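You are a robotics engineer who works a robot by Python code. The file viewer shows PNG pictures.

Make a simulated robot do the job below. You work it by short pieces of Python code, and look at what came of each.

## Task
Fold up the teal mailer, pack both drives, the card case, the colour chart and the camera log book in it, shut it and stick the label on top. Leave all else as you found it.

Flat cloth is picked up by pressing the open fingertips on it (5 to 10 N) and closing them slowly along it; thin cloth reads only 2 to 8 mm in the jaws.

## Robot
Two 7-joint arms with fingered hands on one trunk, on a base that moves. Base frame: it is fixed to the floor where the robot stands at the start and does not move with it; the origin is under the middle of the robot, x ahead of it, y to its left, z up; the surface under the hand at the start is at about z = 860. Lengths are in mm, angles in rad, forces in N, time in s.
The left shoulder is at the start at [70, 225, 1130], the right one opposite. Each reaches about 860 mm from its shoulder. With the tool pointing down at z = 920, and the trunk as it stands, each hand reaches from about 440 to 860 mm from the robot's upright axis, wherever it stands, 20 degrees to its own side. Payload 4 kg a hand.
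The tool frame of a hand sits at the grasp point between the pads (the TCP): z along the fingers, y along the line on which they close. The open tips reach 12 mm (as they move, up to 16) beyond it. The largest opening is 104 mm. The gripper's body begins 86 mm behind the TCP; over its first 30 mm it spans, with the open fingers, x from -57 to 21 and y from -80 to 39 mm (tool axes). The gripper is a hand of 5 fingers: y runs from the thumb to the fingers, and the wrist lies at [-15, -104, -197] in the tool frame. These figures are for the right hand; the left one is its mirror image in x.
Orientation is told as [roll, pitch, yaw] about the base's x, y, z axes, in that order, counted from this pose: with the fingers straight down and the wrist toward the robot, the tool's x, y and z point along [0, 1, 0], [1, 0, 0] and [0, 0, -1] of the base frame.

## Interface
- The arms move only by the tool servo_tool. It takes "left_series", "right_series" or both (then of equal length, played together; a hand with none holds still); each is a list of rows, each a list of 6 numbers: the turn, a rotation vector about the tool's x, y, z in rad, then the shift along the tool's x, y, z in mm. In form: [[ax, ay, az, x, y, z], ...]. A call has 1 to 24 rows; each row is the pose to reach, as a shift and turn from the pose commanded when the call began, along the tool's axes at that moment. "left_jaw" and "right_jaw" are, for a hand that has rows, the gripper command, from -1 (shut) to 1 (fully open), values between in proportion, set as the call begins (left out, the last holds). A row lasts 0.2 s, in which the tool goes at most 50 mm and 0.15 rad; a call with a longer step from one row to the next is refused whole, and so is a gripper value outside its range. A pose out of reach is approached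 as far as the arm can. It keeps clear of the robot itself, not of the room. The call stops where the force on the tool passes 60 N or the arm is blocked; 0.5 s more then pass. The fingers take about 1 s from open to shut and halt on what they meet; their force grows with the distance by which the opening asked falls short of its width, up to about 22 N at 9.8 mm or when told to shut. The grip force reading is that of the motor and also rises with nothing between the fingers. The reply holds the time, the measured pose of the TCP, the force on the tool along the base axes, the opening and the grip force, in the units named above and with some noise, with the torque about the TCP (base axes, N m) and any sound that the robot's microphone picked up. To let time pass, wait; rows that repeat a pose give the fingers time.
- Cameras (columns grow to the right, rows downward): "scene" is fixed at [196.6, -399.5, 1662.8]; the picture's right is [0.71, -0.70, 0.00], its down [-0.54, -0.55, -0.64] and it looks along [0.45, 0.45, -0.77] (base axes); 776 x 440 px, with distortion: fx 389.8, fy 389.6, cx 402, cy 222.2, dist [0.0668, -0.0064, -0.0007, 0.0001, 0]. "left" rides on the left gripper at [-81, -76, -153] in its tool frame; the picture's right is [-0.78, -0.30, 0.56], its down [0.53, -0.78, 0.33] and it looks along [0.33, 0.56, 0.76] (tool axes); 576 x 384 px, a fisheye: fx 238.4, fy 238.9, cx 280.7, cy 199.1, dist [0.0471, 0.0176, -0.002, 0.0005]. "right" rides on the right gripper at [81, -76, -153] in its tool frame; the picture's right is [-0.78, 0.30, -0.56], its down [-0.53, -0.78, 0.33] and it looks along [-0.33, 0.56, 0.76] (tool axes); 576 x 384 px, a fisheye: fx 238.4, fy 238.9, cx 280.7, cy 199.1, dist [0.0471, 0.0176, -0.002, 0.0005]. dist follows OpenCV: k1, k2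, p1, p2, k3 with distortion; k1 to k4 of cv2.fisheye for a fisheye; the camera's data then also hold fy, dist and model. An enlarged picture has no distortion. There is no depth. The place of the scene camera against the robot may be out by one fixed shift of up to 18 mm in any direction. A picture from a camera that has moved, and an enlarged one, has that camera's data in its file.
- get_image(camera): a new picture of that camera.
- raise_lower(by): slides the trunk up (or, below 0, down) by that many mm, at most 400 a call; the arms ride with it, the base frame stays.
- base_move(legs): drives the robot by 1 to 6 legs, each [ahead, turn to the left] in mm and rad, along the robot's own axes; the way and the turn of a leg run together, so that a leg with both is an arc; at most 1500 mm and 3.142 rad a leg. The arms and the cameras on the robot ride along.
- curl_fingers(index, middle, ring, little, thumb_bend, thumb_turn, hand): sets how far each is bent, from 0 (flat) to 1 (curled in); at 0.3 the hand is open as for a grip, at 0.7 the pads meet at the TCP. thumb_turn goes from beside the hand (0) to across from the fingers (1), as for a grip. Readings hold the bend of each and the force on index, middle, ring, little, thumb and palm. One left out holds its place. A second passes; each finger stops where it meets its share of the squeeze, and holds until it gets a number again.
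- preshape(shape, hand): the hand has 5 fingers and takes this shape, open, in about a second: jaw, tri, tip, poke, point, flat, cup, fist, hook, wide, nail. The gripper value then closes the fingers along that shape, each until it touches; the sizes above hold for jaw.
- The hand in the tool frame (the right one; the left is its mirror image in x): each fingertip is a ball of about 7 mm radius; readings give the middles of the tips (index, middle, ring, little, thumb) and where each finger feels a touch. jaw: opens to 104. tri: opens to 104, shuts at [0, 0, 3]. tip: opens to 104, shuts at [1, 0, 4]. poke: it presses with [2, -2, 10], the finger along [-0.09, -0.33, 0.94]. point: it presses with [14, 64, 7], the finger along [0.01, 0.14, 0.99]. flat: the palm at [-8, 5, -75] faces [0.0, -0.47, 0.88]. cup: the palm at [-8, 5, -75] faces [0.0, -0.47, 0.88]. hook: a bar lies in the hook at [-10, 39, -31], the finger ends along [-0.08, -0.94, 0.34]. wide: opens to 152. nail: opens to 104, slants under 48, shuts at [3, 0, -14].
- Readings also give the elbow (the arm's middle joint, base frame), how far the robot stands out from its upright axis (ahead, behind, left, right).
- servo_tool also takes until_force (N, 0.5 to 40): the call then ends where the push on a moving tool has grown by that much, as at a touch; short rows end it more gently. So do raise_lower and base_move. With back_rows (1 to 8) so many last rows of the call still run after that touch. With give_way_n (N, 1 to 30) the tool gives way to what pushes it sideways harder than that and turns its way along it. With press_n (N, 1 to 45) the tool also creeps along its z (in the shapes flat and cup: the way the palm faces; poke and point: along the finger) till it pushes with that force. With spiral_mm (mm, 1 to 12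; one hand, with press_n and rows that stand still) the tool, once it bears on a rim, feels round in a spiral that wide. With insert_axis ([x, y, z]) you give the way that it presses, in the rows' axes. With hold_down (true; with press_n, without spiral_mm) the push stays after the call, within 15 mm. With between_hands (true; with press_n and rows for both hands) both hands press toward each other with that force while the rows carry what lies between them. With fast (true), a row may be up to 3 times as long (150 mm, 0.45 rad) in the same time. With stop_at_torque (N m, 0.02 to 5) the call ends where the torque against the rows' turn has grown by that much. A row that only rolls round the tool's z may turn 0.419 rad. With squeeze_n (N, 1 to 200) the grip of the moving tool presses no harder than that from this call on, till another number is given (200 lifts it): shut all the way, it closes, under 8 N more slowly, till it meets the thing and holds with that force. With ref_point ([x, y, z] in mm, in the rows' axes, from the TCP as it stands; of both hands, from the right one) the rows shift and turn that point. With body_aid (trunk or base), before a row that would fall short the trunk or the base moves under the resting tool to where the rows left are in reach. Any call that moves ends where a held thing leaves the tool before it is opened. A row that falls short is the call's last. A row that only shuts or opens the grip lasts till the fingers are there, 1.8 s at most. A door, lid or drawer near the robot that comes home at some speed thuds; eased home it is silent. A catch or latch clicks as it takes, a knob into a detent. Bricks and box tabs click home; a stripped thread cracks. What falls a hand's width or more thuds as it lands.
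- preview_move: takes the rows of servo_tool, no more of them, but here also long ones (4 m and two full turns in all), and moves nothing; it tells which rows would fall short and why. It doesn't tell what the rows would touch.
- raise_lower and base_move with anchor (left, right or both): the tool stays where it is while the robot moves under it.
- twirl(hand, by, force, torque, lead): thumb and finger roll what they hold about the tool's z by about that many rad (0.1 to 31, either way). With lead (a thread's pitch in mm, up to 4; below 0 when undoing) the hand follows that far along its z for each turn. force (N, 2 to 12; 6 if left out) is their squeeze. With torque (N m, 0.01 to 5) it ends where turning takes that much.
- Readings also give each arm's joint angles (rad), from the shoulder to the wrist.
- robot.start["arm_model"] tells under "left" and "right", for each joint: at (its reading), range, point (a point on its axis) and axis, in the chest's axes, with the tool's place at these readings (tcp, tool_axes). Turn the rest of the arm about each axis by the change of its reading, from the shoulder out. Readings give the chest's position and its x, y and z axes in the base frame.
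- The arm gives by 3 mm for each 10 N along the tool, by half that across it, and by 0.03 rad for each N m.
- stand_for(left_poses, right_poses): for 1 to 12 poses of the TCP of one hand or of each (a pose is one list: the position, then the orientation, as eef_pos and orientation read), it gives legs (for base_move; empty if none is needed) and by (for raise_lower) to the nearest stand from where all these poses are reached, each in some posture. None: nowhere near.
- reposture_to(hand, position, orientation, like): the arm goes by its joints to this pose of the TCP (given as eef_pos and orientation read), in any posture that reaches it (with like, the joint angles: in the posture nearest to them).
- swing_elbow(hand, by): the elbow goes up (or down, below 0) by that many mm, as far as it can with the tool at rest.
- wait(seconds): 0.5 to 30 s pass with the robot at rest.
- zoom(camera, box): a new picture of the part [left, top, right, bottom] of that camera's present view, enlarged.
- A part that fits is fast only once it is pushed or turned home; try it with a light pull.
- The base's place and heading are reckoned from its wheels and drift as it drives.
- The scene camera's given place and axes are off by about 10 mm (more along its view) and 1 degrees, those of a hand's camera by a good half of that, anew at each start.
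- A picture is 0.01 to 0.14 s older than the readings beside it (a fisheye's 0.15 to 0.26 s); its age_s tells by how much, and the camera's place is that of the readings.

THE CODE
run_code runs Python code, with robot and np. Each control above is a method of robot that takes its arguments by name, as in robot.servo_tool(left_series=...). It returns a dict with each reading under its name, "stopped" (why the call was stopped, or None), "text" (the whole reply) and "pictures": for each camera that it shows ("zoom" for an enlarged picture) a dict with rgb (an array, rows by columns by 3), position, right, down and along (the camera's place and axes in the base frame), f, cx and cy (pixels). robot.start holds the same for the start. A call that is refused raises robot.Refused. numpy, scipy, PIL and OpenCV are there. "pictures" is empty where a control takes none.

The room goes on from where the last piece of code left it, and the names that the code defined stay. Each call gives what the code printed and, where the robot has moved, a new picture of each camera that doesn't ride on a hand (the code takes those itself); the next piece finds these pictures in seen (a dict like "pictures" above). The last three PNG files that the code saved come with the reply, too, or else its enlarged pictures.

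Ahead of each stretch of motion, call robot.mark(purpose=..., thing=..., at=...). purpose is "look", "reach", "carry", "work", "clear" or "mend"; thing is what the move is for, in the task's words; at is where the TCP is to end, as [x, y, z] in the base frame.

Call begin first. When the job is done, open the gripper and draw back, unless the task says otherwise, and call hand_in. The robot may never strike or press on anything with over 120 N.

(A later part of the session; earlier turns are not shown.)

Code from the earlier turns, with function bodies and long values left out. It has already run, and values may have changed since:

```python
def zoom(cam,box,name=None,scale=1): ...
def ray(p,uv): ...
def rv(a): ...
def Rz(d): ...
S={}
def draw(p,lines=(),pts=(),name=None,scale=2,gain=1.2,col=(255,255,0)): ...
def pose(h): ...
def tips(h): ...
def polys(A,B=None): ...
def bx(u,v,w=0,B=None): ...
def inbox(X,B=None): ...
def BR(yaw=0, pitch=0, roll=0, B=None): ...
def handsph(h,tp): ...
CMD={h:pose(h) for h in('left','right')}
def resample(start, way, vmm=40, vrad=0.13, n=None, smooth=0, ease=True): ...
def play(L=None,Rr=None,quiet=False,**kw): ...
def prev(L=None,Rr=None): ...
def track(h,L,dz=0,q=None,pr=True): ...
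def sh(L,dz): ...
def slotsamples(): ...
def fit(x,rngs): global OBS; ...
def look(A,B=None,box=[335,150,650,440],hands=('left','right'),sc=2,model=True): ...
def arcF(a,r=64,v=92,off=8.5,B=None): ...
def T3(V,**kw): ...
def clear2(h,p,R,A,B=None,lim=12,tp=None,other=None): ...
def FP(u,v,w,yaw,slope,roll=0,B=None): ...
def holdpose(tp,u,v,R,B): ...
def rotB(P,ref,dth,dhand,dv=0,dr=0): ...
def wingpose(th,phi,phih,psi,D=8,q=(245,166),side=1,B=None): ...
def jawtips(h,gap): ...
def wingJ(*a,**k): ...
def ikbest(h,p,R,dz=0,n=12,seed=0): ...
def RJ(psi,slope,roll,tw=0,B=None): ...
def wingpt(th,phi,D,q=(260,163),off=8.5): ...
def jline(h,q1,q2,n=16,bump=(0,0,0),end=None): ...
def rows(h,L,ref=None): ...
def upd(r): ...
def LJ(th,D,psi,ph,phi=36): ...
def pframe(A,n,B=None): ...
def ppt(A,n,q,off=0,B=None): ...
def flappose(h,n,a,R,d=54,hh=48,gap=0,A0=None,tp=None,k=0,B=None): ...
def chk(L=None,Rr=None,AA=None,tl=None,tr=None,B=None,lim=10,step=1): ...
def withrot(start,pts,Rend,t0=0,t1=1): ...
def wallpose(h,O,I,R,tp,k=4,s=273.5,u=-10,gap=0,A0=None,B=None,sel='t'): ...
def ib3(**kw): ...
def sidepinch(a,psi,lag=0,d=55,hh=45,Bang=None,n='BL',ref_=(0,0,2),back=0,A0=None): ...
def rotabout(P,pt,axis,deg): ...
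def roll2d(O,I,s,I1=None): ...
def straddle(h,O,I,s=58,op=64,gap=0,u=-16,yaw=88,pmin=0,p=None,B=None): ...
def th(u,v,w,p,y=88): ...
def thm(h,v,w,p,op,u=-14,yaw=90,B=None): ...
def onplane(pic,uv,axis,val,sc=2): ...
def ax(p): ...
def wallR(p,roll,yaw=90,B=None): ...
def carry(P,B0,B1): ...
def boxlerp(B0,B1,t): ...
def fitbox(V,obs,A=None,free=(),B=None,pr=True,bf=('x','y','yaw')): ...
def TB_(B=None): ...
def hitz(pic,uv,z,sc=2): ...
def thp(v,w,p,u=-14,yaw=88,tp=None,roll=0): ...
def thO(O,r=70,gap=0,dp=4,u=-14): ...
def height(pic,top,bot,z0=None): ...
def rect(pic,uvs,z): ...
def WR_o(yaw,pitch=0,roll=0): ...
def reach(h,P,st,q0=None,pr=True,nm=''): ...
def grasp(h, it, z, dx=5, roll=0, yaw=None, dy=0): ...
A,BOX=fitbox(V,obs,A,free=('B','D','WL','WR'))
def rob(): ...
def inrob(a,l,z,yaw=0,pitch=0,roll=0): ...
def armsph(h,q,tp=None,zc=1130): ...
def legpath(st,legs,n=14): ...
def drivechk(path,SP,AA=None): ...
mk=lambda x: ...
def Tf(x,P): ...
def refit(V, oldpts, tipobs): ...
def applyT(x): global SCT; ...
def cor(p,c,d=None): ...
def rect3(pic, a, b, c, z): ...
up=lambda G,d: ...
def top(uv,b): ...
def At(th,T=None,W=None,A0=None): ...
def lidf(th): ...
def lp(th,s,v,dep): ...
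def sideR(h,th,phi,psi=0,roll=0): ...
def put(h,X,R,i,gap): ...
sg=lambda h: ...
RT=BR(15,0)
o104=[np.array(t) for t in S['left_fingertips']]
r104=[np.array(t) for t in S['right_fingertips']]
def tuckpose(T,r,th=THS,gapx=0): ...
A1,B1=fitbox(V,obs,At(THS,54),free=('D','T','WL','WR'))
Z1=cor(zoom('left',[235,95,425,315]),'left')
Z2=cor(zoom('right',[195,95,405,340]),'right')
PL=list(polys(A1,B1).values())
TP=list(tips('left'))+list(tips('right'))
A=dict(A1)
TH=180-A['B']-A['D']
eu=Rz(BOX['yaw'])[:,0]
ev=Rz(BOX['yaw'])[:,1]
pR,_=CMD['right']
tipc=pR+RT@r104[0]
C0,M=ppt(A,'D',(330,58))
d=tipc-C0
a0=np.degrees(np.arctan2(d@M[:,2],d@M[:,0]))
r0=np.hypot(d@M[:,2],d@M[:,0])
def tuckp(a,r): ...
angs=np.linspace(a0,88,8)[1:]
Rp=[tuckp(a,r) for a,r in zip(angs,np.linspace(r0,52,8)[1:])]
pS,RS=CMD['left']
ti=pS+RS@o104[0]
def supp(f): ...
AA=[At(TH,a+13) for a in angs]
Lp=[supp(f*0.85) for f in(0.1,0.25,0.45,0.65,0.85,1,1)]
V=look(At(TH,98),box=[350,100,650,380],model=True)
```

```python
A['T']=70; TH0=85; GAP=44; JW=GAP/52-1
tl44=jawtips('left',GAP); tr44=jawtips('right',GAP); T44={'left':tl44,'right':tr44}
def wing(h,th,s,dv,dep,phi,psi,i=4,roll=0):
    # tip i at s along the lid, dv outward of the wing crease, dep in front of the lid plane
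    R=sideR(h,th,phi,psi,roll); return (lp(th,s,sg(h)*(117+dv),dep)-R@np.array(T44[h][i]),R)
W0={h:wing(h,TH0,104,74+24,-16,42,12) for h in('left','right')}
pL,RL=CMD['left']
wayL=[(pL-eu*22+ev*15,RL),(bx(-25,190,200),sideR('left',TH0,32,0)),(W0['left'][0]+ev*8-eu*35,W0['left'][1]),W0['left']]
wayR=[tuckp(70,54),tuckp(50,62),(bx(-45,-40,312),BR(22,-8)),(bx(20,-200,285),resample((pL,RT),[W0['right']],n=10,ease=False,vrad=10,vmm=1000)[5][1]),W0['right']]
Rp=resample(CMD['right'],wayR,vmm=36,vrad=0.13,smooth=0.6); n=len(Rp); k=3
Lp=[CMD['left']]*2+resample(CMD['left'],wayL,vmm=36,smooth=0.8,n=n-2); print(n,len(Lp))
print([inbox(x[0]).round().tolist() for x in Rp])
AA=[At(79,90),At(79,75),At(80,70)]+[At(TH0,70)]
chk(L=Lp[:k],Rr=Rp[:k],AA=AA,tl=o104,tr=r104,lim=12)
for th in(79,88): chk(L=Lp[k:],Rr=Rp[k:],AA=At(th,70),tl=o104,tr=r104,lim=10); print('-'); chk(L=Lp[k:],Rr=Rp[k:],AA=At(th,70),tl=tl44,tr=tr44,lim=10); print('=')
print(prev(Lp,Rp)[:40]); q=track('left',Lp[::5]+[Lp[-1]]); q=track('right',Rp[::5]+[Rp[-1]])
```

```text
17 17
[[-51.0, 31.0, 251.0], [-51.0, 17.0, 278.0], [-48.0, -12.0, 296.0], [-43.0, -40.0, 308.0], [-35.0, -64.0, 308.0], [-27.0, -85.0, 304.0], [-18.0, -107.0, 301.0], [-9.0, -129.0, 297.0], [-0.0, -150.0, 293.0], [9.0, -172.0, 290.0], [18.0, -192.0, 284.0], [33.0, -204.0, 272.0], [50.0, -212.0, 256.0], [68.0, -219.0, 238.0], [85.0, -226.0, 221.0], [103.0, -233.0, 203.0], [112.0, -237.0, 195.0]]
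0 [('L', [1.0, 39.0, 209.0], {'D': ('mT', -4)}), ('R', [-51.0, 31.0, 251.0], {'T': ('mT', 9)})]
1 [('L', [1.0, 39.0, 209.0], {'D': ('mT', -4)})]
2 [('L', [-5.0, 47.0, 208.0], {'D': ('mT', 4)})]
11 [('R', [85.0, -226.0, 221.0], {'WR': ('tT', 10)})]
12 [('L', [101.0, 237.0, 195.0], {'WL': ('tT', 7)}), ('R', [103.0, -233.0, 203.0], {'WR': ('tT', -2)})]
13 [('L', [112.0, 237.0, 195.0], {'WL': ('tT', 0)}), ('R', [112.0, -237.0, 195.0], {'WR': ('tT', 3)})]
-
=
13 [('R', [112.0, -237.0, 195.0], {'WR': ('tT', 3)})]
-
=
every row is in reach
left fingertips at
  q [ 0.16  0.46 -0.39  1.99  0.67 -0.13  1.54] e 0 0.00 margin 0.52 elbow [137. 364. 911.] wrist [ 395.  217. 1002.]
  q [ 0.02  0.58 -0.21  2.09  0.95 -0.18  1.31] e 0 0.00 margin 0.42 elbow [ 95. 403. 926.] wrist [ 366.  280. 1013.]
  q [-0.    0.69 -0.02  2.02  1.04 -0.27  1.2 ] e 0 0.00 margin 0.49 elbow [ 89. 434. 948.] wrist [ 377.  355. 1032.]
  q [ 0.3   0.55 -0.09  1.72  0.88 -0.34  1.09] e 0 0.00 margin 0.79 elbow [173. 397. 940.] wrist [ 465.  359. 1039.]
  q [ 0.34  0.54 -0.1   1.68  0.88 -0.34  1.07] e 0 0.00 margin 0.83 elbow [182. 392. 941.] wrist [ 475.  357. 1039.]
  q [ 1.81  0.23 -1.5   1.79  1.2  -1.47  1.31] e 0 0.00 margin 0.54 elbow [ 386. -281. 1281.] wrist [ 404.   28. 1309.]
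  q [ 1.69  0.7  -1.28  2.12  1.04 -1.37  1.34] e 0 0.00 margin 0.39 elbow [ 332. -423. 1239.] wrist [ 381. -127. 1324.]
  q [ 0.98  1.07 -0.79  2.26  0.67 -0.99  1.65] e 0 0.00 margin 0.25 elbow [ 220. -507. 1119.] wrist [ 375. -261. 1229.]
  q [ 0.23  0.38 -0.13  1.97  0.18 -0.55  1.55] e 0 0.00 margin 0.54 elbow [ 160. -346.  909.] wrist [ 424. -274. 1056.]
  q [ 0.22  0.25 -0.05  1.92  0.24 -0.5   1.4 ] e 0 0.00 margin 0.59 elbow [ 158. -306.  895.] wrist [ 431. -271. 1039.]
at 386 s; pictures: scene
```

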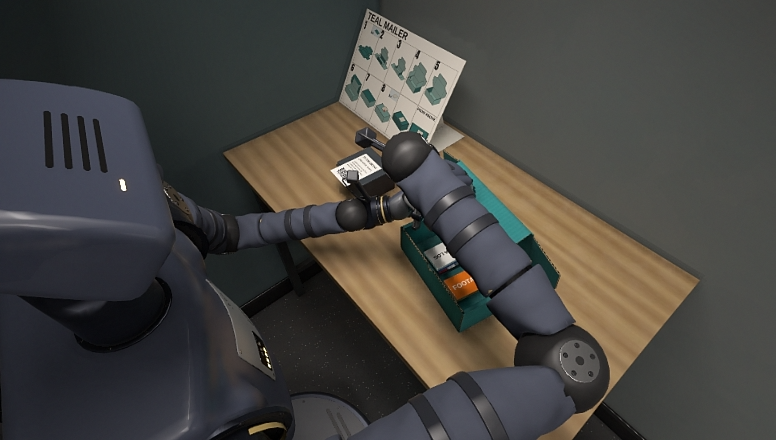

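```python
robot.mark(purpose='clear',thing='tuck flap of the mailer lid',at=Rp[2][0].round().tolist())
r=play(L=Lp[:3],Rr=Rp[:3],quiet=True)
robot.mark(purpose='reach',thing='side wings of the mailer lid',at=W0['right'][0].round().tolist())
r=play(L=Lp[3:],Rr=Rp[3:],left_jaw=JW,right_jaw=JW)
print(S['left_elbow'],S['left_joint angles'],S['right_elbow'],S['right_joint angles'])
V=look(At(TH0,70),box=[350,100,650,380],model=True)
print(np.round(S['left_fingertips'],1),np.round(S['right_fingertips'],1))
```

```text
>> left joints allow a turn about the tool's z of: [6.283, -1.047] | right joints allow a turn about the tool's z of: [2.269, -3.142]
  >> left joints allow a turn about the tool's z of: [6.283, -3.142] | right joints allow a turn about the tool's z of: [2.443, -5.585]
L p [ 828.5   59.9 1055.1] box [115.7 236.7 193.4] err [ 3.5 -0.7 -1.3] 0.009 F [0.4, 0.8, 0.6] gap 43.9 ff [0.0, 0.0, 0.0, 0.1, 0.1, 0.1]
R p [ 708.2 -399.1 1055.6] box [ 113.  -237.8  193.9] err [ 0.6 -1.5 -0.8] 0.004 F [0.8, 0.3, -0.4] gap 44.5 ff [0.0, 0.0, 0.0, 0.0, 0.0, 0.0]
[380.7, 351.0, 1015.6] [0.473, 0.859, -0.522, 1.676, -0.145, -0.173, 2.436] [205.8, -537.7, 973.5] [0.358, 0.716, -0.496, 1.916, -0.389, -0.539, 2.48]
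[[ -6.3  29.7   3.5]
 [ 11.5  28.3   3.6]
 [ 28.   29.4  -0.6]
 [ 43.4  30.4 -12.6]
 [  0.  -29.9   4.1]] [[  5.6  28.8   3.6]
 [-11.3  29.3   3.3]
 [-28.3  30.3   1.5]
 [-42.6  32.2 -11.3]
 [  0.  -29.8   2.9]]
at 391 s; pictures: scene, a.png, b.png, c.png
```

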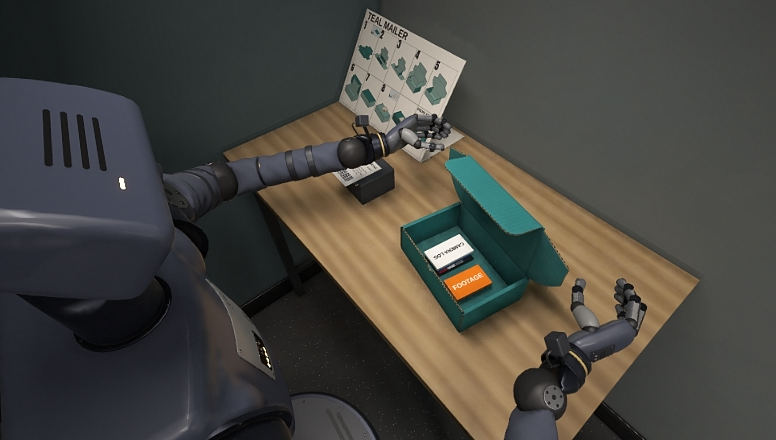

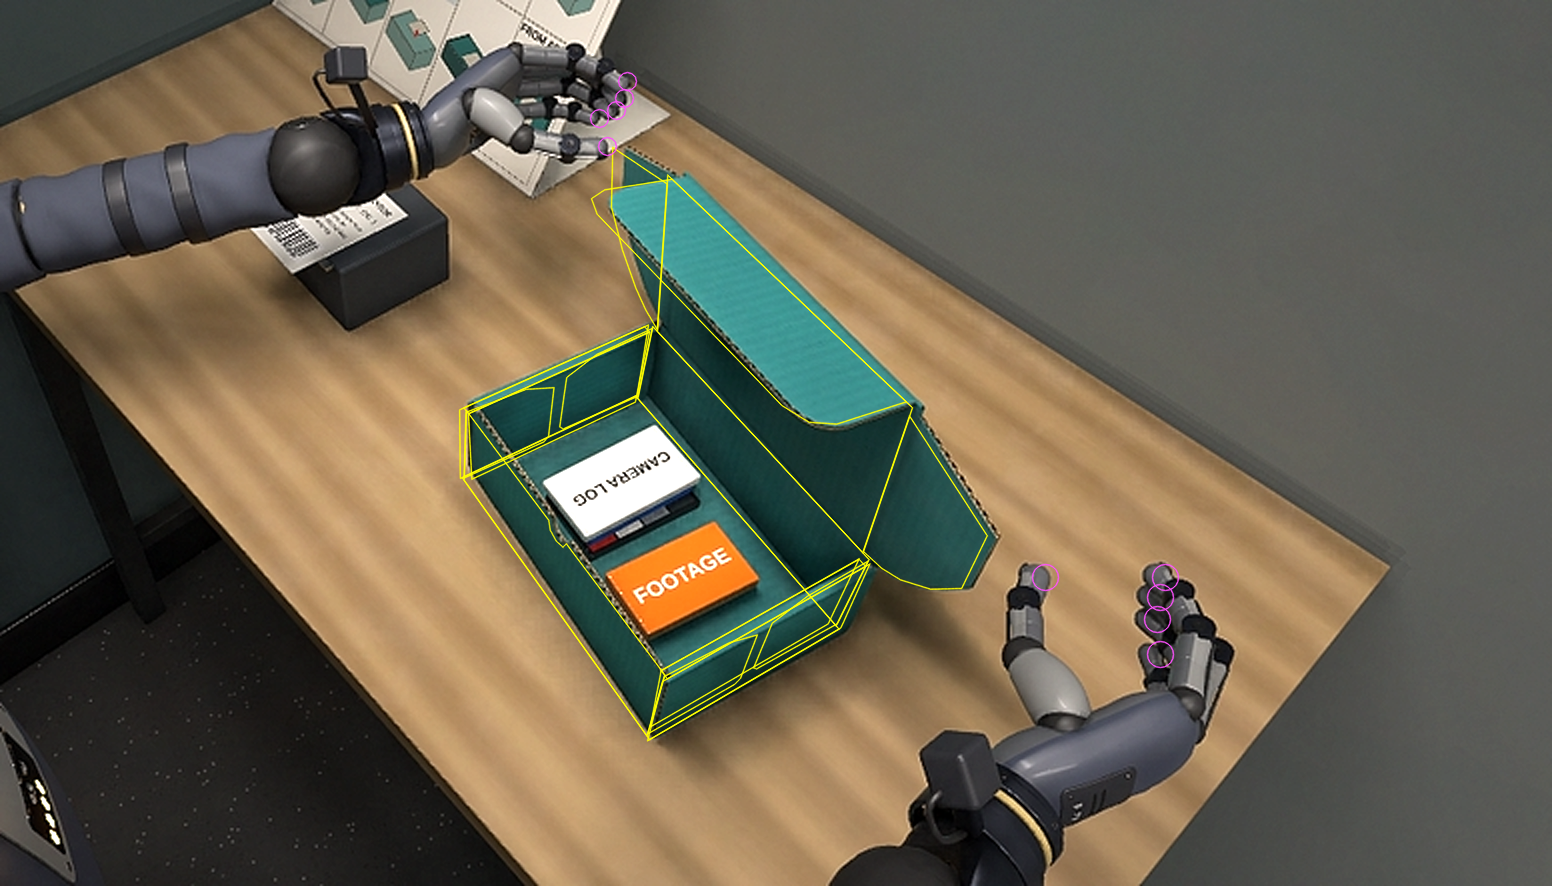

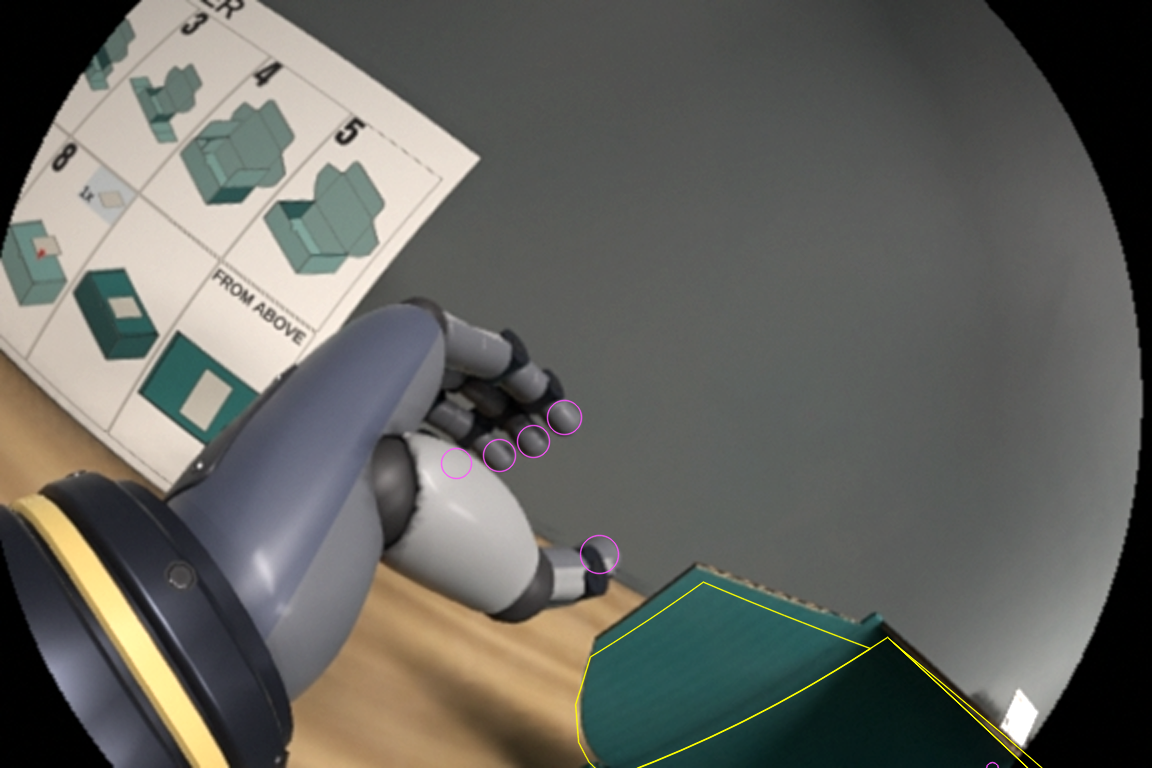

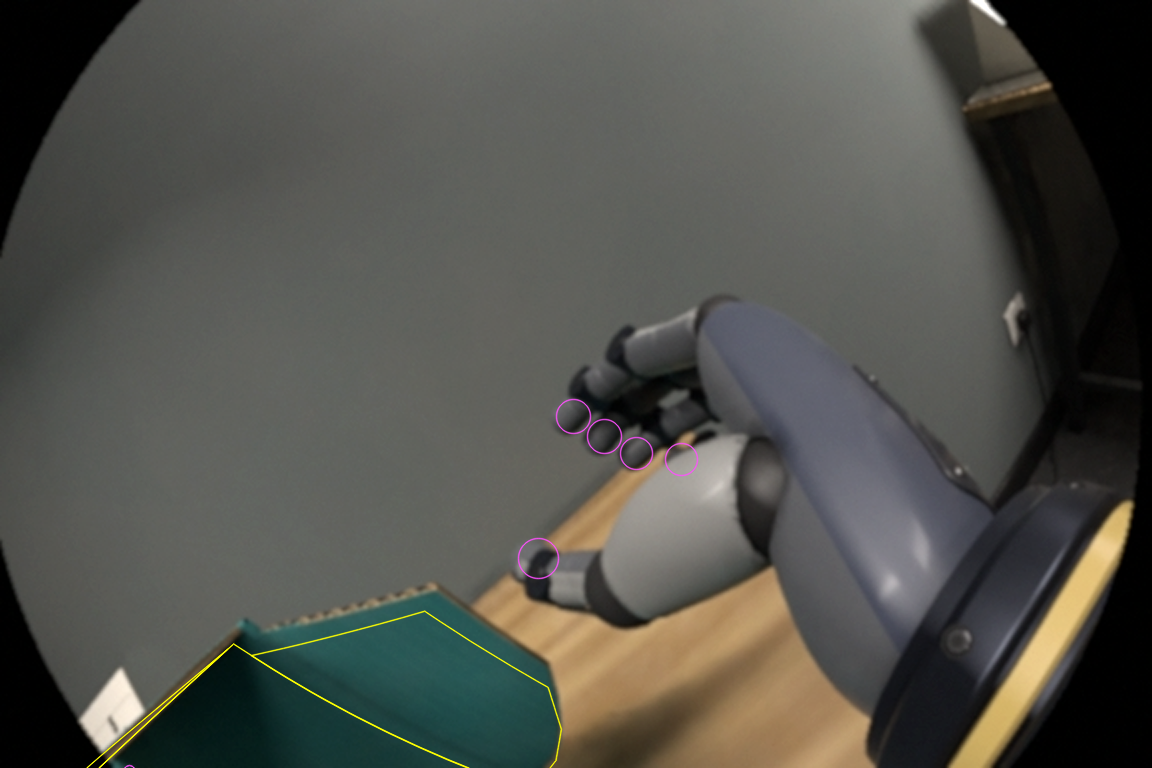

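```python
obs=[('scene',(467,405),'OL',(-84.7,211)),('scene',(665,678),'F',(-168,-123)),('scene',(655,738),'base',(-84.7,-127)),('scene',(467,473),'base',(-84.7,127)),
('scene',(872,565),'OR',(84.7,-211)),('scene',(623,149),'WL',(298,191)),('scene',(998,536),'WR',(298,-191)),('scene',(972,588),'WR',(238,-191)),('scene',(921,406),'D',(330,-117)),('scene',(678,174),'D',(330,117)),
('scene',(810,423),'T',(403.5,-105.5)),('scene',(612,203),'T',(403.5,105.5)),
('left',(696,566),'WL',(298,191)),('left',(596,638),'WL',(238,191)),('left',(877,615),'D',(330,117)),
('right',(434,585),'WR',(298,-191)),('right',(549,663),'WR',(238,-191)),('right',(244,622),'D',(330,-117))]
A1,B1=fitbox(V,obs,At(TH0,70),free=('D','T','WL','WR'))
A2,B2=fitbox(V,[o for o in obs if o[0]!='scene'],A1,free=(),B=B1,bf=('x','y','yaw','z'))
for c,nm in(('scene','a.png'),): draw(V[c],list(polys(A1,B1).values()),list(tips('left'))+list(tips('right')),nm,2,gain=1.5)
p,R=pose('right'); o=np.array(V['scene']['position'])
for uv in((1052,700),(1019,655),(1024,597),(1033,577),(1157,577),(1180,592),(1197,625),(1190,705)):
    d=ray(V['scene'],np.array(uv)/2-.25); x0=0 if uv[0]<1100 else 6; t=((p+R[:,0]*x0-o)@R[:,0])/(d@R[:,0]); print(uv,(R.T@(o+d*t-p)).round(1))
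C,Rr_,N=handsph('right',S['right_fingertips']); print([(n,c.round().tolist(),float(r_)) for c,r_,n in zip(C,Rr_,N) if n[0]=='t'])
```

```text
{'x': 662.1, 'y': -142.9, 'yaw': -15.4, 'z': 861.7, 'roll': 0.0} {'F': 91.5, 'B': 87.5, 'D': 6.2, 'WL': -4.2, 'BL': 90.0, 'BR': 90.0, 'FR': 90.0, 'OR': 90.0, 'IR': 180.0, 'WR': 0.9, 'FL': 90.0, 'OL': 90.0, 'IL': 180.0, 'T': 75.5} [0.3 3.9 3.  0.1 1.9 3.8 2.9 1.4 1.3 3.3 3.1 5.7 2.7 2.6 2.6 1.4 2.5 2.6]
{'x': 665.2, 'y': -143.3, 'yaw': -15.3, 'z': 861.5, 'roll': 0.0} {'F': 91.5, 'B': 87.5, 'D': 6.2, 'WL': -4.2, 'BL': 90.0, 'BR': 90.0, 'FR': 90.0, 'OR': 90.0, 'IR': 180.0, 'WR': 0.9, 'FL': 90.0, 'OL': 90.0, 'IL': 180.0, 'T': 75.5} [2.1 0.8 0.7 0.8 0.1 0.9]
(1052, 700) [  0.  -33.6 -76.6]
(1019, 655) [  0.  -47.  -50.5]
(1024, 597) [ -0.  -41.4 -11.8]
(1033, 577) [ -0.  -35.7   2.6]
(1157, 577) [ 6.  24.7  2.8]
(1180, 592) [ 6.  34.2 -6.5]
(1197, 625) [  6.   38.7 -27.5]
(1190, 705) [  6.   27.5 -76.7]
[('t0', [6.0, -30.0, -100.0], 16.0), ('t1', [5.0, -36.0, -88.0], 17.0), ('t2', [5.0, -40.0, -75.0], 16.0), ('t3', [4.0, -43.0, -62.0], 13.0), ('t4', [3.0, -44.0, -49.0], 10.0), ('t5', [2.0, -43.0, -35.0], 9.5), ('t6', [1.0, -40.0, -22.0], 9.5), ('t7', [1.0, -36.0, -9.0], 8.5), ('tT', [-0.0, -30.0, 3.0], 7.5)]
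at 391 s; pictures: a.png
```

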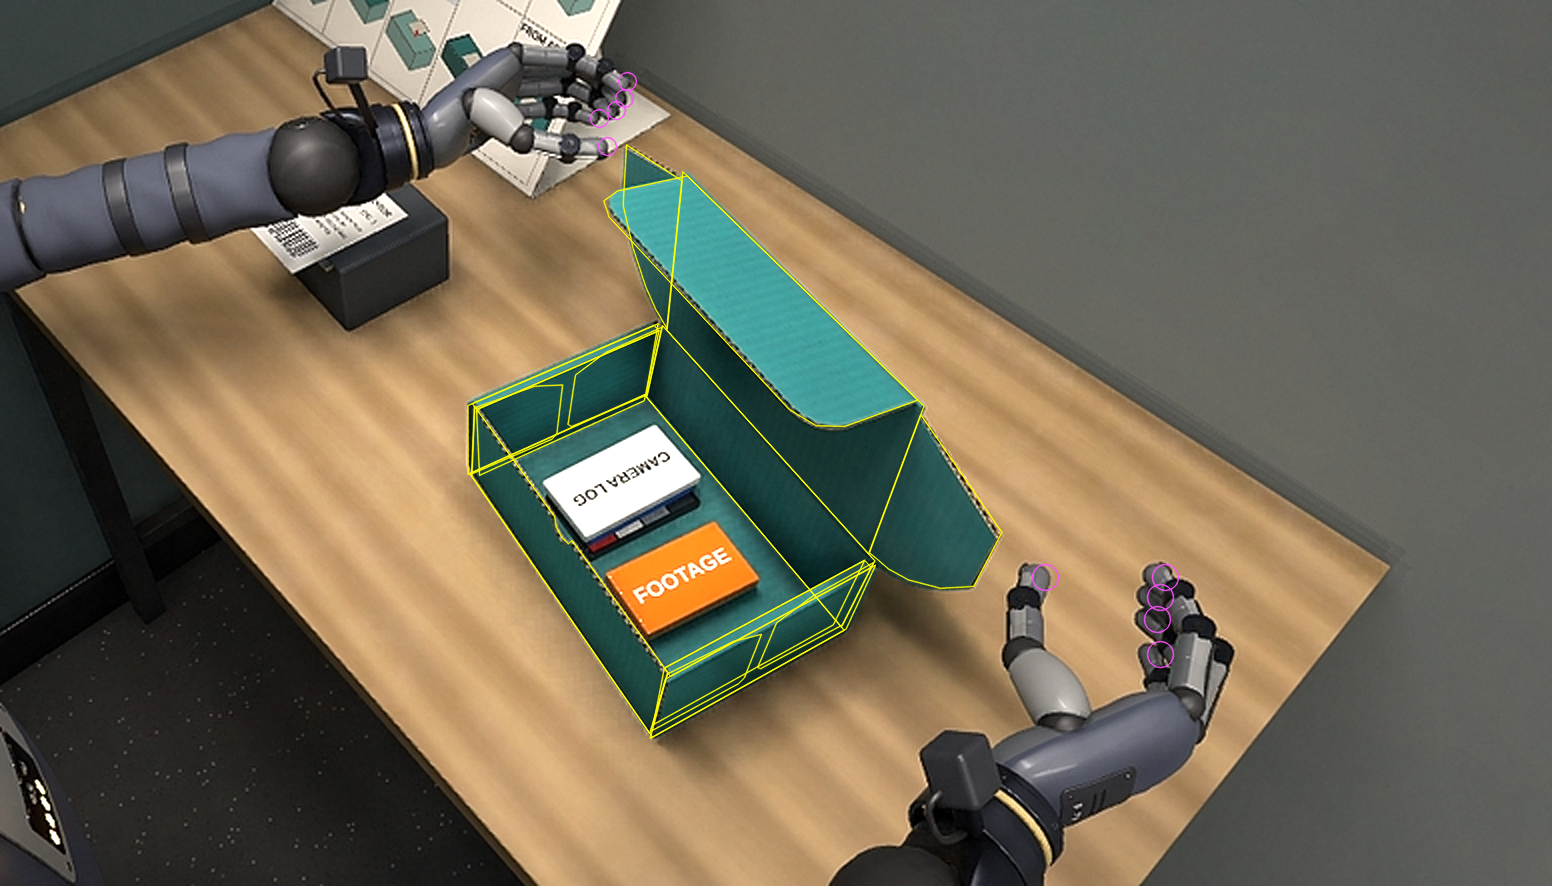

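```python
BOX.update(x=664.5,y=-143.2,yaw=-15.35); A=dict(A1); TH0=180-A['B']-A['D']; eu=Rz(BOX['yaw'])[:,0]; ev=Rz(BOX['yaw'])[:,1]
T44={h:[np.array(t) for t in S[h+'_fingertips']] for h in('left','right')}
CH=np.array([[0,0],[-5.7,-14.4],[-11.3,-53]]); CR=np.array([7.5,9,10.5])   # thumb chain (y,z) from the tip
def chain2d(phi):
    f=np.radians(phi); z=np.array([-np.cos(f),-np.sin(f)]); y=np.array([np.sin(f),-np.cos(f)])  # (outward, forward)
    return CH[:,:1]*y+CH[:,1:]*z
def tip_edge(W,c,phi):
    P=chain2d(phi); L=np.r_[0,np.cumsum(np.linalg.norm(np.diff(P,axis=0),axis=1))]; i=min(1,int(np.searchsorted(L,c)-1)); t=(P[i+1]-P[i])/(L[i+1]-L[i])
    n=np.array([-t[1],t[0]]); pt=P[i]+t*(c-L[i])+n*np.interp(c,L,CR)
    w=np.radians(W); E=74*np.array([np.cos(w),np.sin(w)]); return E-pt
def tip_face(W,d,phi):
    w=np.radians(W); e=np.array([np.cos(w),np.sin(w)]); n=np.array([np.sin(w),-np.cos(w)]); P=chain2d(phi)
    off=max((CR[i]+1.5-P[i]@n) for i in range(2)); return e*d+n*off
for W,c in((0,13),(15,16),(30,19),(45,22)): print(W,tip_edge(W,c,42).round(1))
for W,d,phi in((55,51,42),(70,49,32),(85,48,18),(100,47,3),(116,47,-12)): print(W,tip_face(W,d,phi).round(1))
def wp(h,xy,th,phi,s=104,psi=12): return wing(h,th,s,xy[0],xy[1],phi,psi)
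key=[(-4,13,0),(4,14,0.5),(14,16,1.5),(25,18,3),(36,20,4)]
P1={h:[wp(h,tip_edge(-4,13,42)+[7,-2],TH0,42)]+[wp(h,tip_edge(W,c,42),TH0-dth,42,s=104-dth*0.6) for W,c,dth in key] for h in('left','right')}
print(inbox(CMD['left'][0]),[inbox(p[0]).round().tolist() for p in P1['left']])
chk(L=P1['left'],Rr=P1['right'],AA=[At(TH0,75,0)]+[At(TH0-dth,75,W) for W,c,dth in key],tl=T44['left'],tr=T44['right'],lim=8)
```

```text
0 [ 76.1 -15.5]
15 [71.2 -0.9]
30 [62.  14.6]
45 [48.4 27.5]
55 [39.7 34.4]
70 [25.2 43. ]
85 [13.1 47. ]
100 [ 0.7 47.8]
116 [-12.5  46.2]
[100.78 239.04 194.74] [[120.0, 222.0, 195.0], [118.0, 215.0, 195.0], [108.0, 215.0, 194.0], [97.0, 211.0, 193.0], [82.0, 205.0, 191.0], [70.0, 197.0, 189.0]]
1 [('L', [118.0, 215.0, 195.0], {'WL': ('t7', 2)}), ('R', [119.0, -214.0, 194.0], {'WR': ('t7', 1)})]
2 [('L', [108.0, 215.0, 194.0], {'WL': ('t7', 2)}), ('R', [109.0, -214.0, 194.0], {'WR': ('t7', 1)})]
3 [('L', [97.0, 211.0, 193.0], {'WL': ('t7', 2)}), ('R', [98.0, -210.0, 193.0], {'WR': ('t7', 1)})]
4 [('L', [82.0, 205.0, 191.0], {'WL': ('t7', 2)}), ('R', [83.0, -204.0, 191.0], {'WR': ('t7', 1)})]
5 [('L', [70.0, 197.0, 189.0], {'WL': ('t6', 2)}), ('R', [71.0, -196.0, 189.0], {'WR': ('t6', 1)})]
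at 391 s; pictures: none, as the robot has not moved
```

```python
robot.mark(purpose='work',thing='side wings of the mailer lid',at=wp('right',tip_face(116,47,-12),TH0-4,-12)[0].round().tolist())
r=play(L=P1['left'],Rr=P1['right'])
V=look(At(TH0-4,75,36),box=[350,100,650,380],model=True)
```

```text
>> left_touch: [-, -, -, -, [-1.6, -42.4, -10.0]] | right_touch: [-, -, -, -, [1.9, -42.3, -10.3]] | left joints allow a turn about the tool's z of: [6.283, -3.316] | right joints allow a turn about the tool's z of: [2.443, -0.349]
L p [ 785.7   29.3 1049.9] box [ 71.2 198.4 188.2] err [ 1.7  1.3 -0.5] 0.009 F [0.4, 3.7, -0.1] gap 43.1 ff [0.0, 0.0, 0.0, 0.0, 2.9, 0.0]
R p [ 681.  -353.1 1049.8] box [  71.5 -198.   188.1] err [ 0.1 -2.4 -0.5] 0.004 F [-2.3, -4.4, 1.2] gap 44.2 ff [0.0, 0.1, 0.0, 0.0, 4.2, 0.1]
at 393 s; pictures: scene, a.png, b.png, c.png
```

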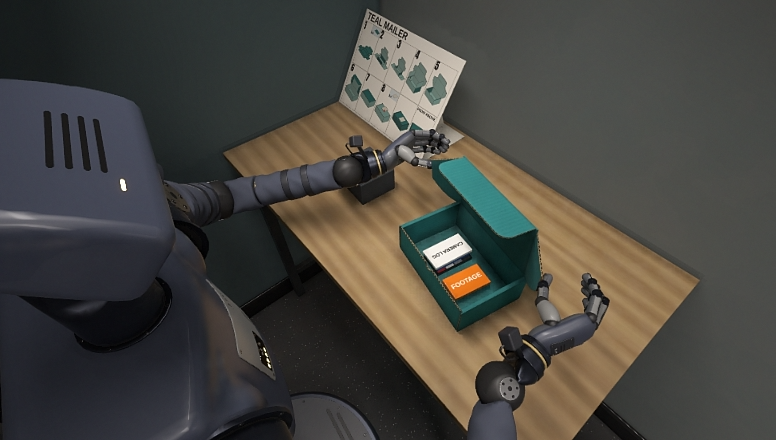

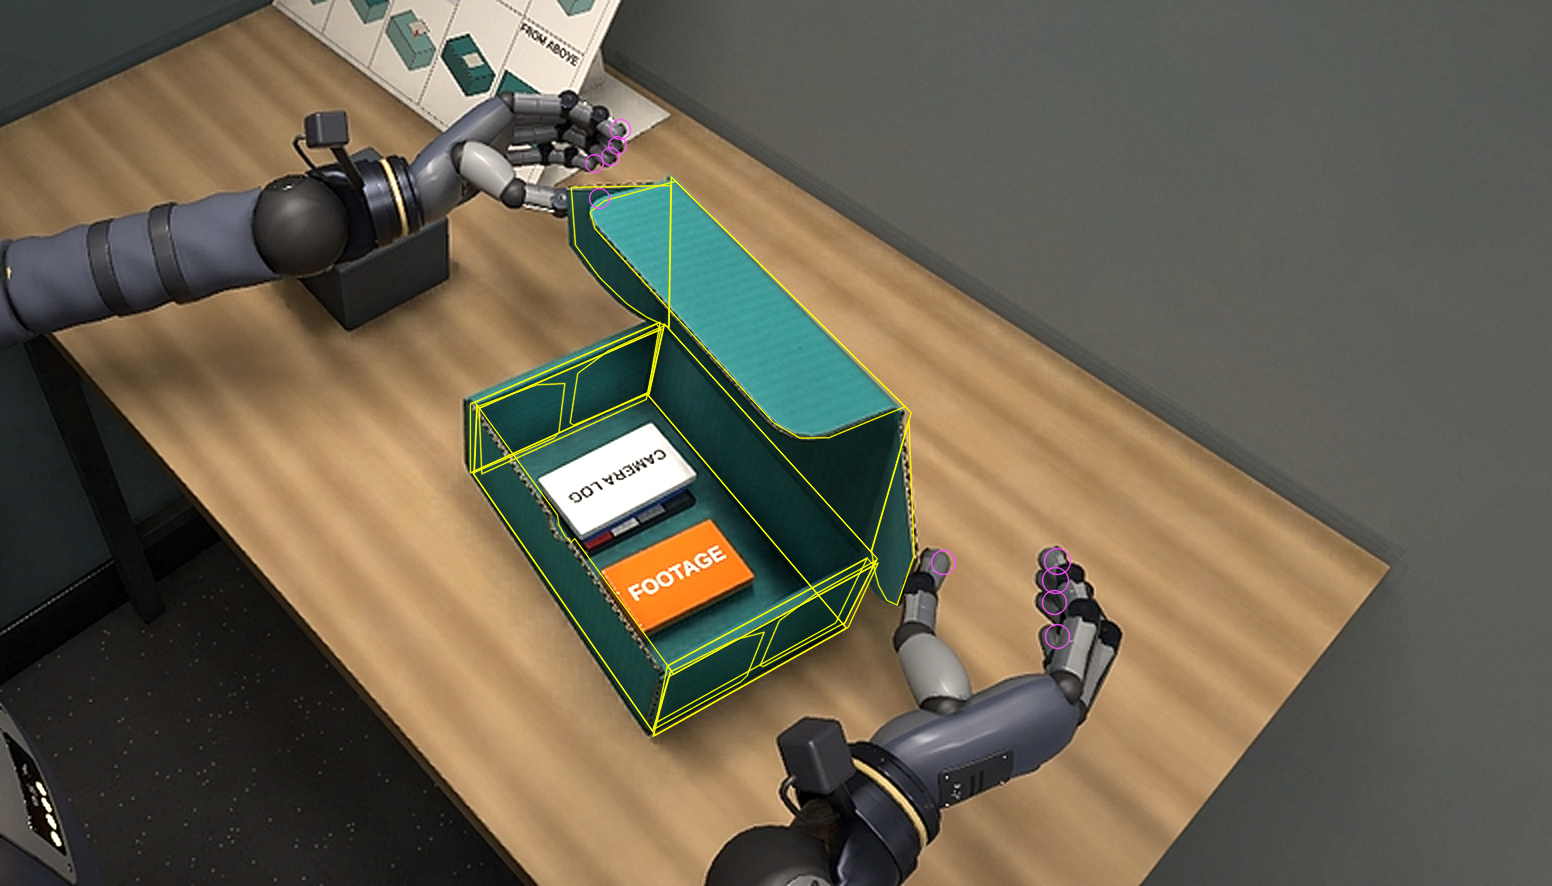

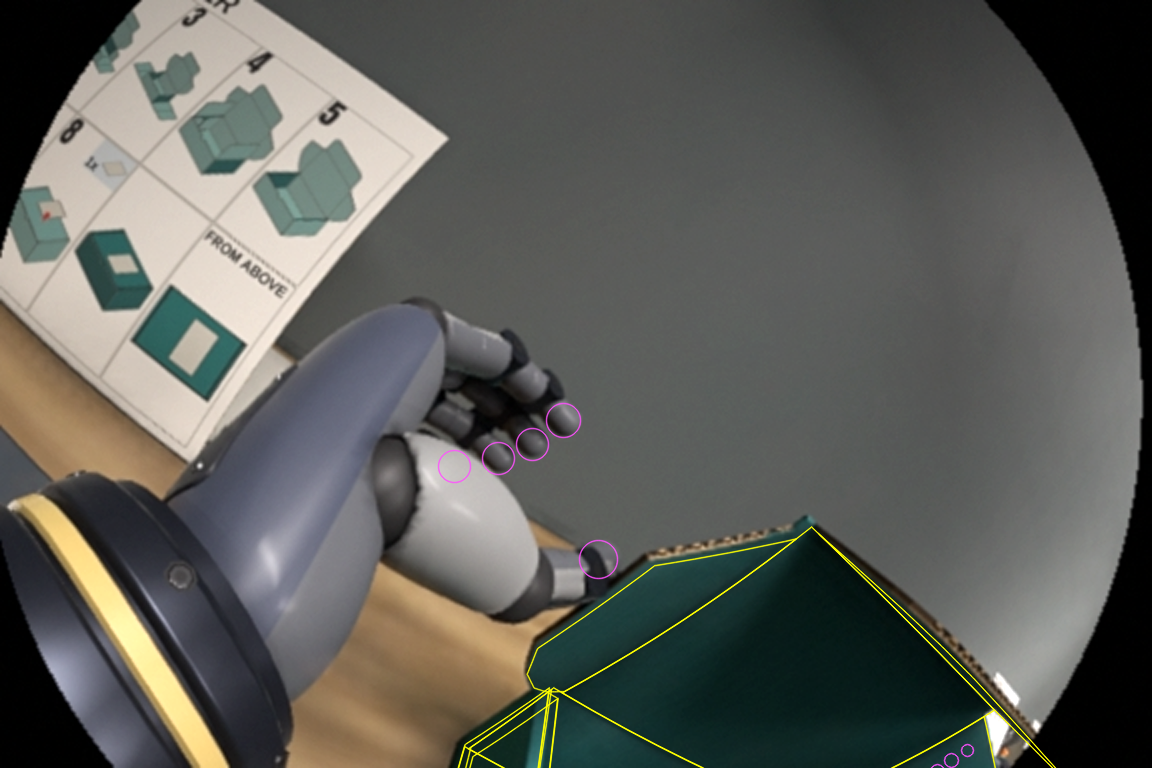

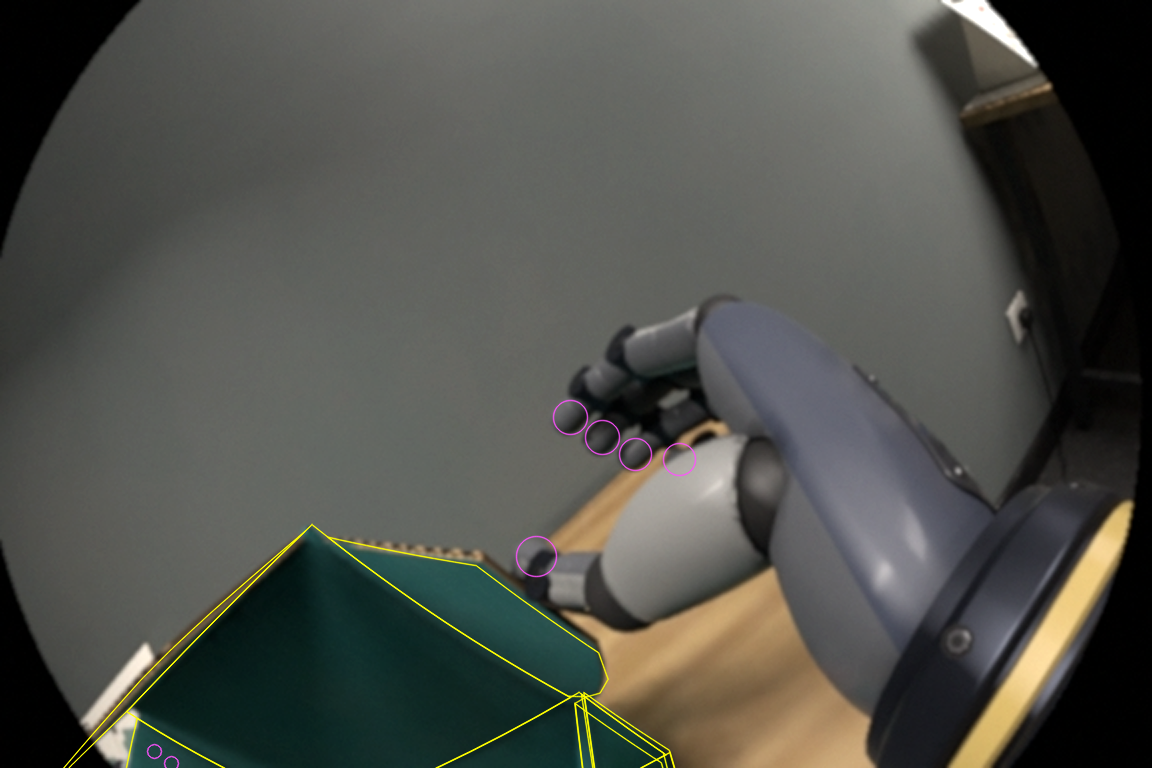

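```python
BOX['y']+=2; BOX['x']-=1
key2=[(tip_edge(46,22,42),82.5,42,46),(tip_face(56,51,42),82.5,41,56),(tip_face(65,49,35),82.7,35,65),(tip_face(73,48,28),83,28,73),(tip_face(80,47,21),83,21,80),(tip_face(87,46,14),83,14,87)]
P2={h:[wp(h,xy,th,phi,s=102) for xy,th,phi,W in key2] for h in('left','right')}
chk(L=P2['left'],Rr=P2['right'],AA=[At(th,75,W) for xy,th,phi,W in key2],tl=T44['left'],tr=T44['right'],lim=8)
t=prev(P2['left'],P2['right']); print(t[:30])
r=play(L=P2['left'],Rr=P2['right']); print(S['left_elbow'],S['right_elbow'],S['left_joint angles'],S['right_joint angles'])
V=look(At(83,75,85),box=[350,100,650,380],model=True)
```

```text
0 [('L', [62.0, 187.0, 188.0], {'WL': ('t6', 1)}), ('R', [63.0, -186.0, 188.0], {'WR': ('t6', 0)})]
1 [('L', [56.0, 178.0, 187.0], {'WL': ('t6', 3)}), ('R', [57.0, -177.0, 187.0], {'WR': ('t6', 1)})]
2 [('L', [53.0, 166.0, 186.0], {'WL': ('tT', 2)}), ('R', [54.0, -165.0, 186.0], {'WR': ('t7', 2)})]
3 [('L', [54.0, 157.0, 186.0], {'WL': ('tT', 3)}), ('R', [54.0, -156.0, 186.0], {'WR': ('tT', 3)})]
4 [('L', [54.0, 148.0, 185.0], {'WL': ('tT', 3)}), ('R', [55.0, -147.0, 185.0], {'WR': ('tT', 3)})]
5 [('L', [55.0, 139.0, 185.0], {'WL': ('tT', 3)}), ('R', [55.0, -138.0, 185.0], {'WR': ('tT', 3)})]
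every row is in reach
left fin
  >> left_touch: [-, -, -, -, [-2.3, -33.6, 11.7]] | right_touch: [-, -, -, -, [4.5, -34.5, 11.5]] | left joints allow a turn about the tool's z of: [1.92, -0.698] | right joints allow a turn about the tool's z of: [3.142, -6.283]
L p [ 754.7  -22.1 1045.4] box [ 56.4 139.  183.7] err [ 1.2 -0.7 -1.1] 0.014 F [0.9, 1.1, -0.4] gap 45.1 ff [0.0, 0.1, 0.0, 0.0, 1.6, 0.0]
R p [ 682.8 -291.2 1044.5] box [  58.3 -139.5  182.8] err [ 2.6 -2.1 -1.8] 0.005 F [0.6, -2.5, -0.9] gap 44.7 ff [0.0, 0.0, 0.0, 0.0, 1.9, 0.0]
[417.4, 373.5, 1090.9] [229.6, -579.0, 1028.3] [0.869, 1.028, -1.094, 1.655, -0.035, 0.204, 2.573] [0.606, 0.876, -0.846, 1.922, -0.056, -0.253, 2.396]
at 395 s; pictures: scene, a.png, b.png, c.png
```

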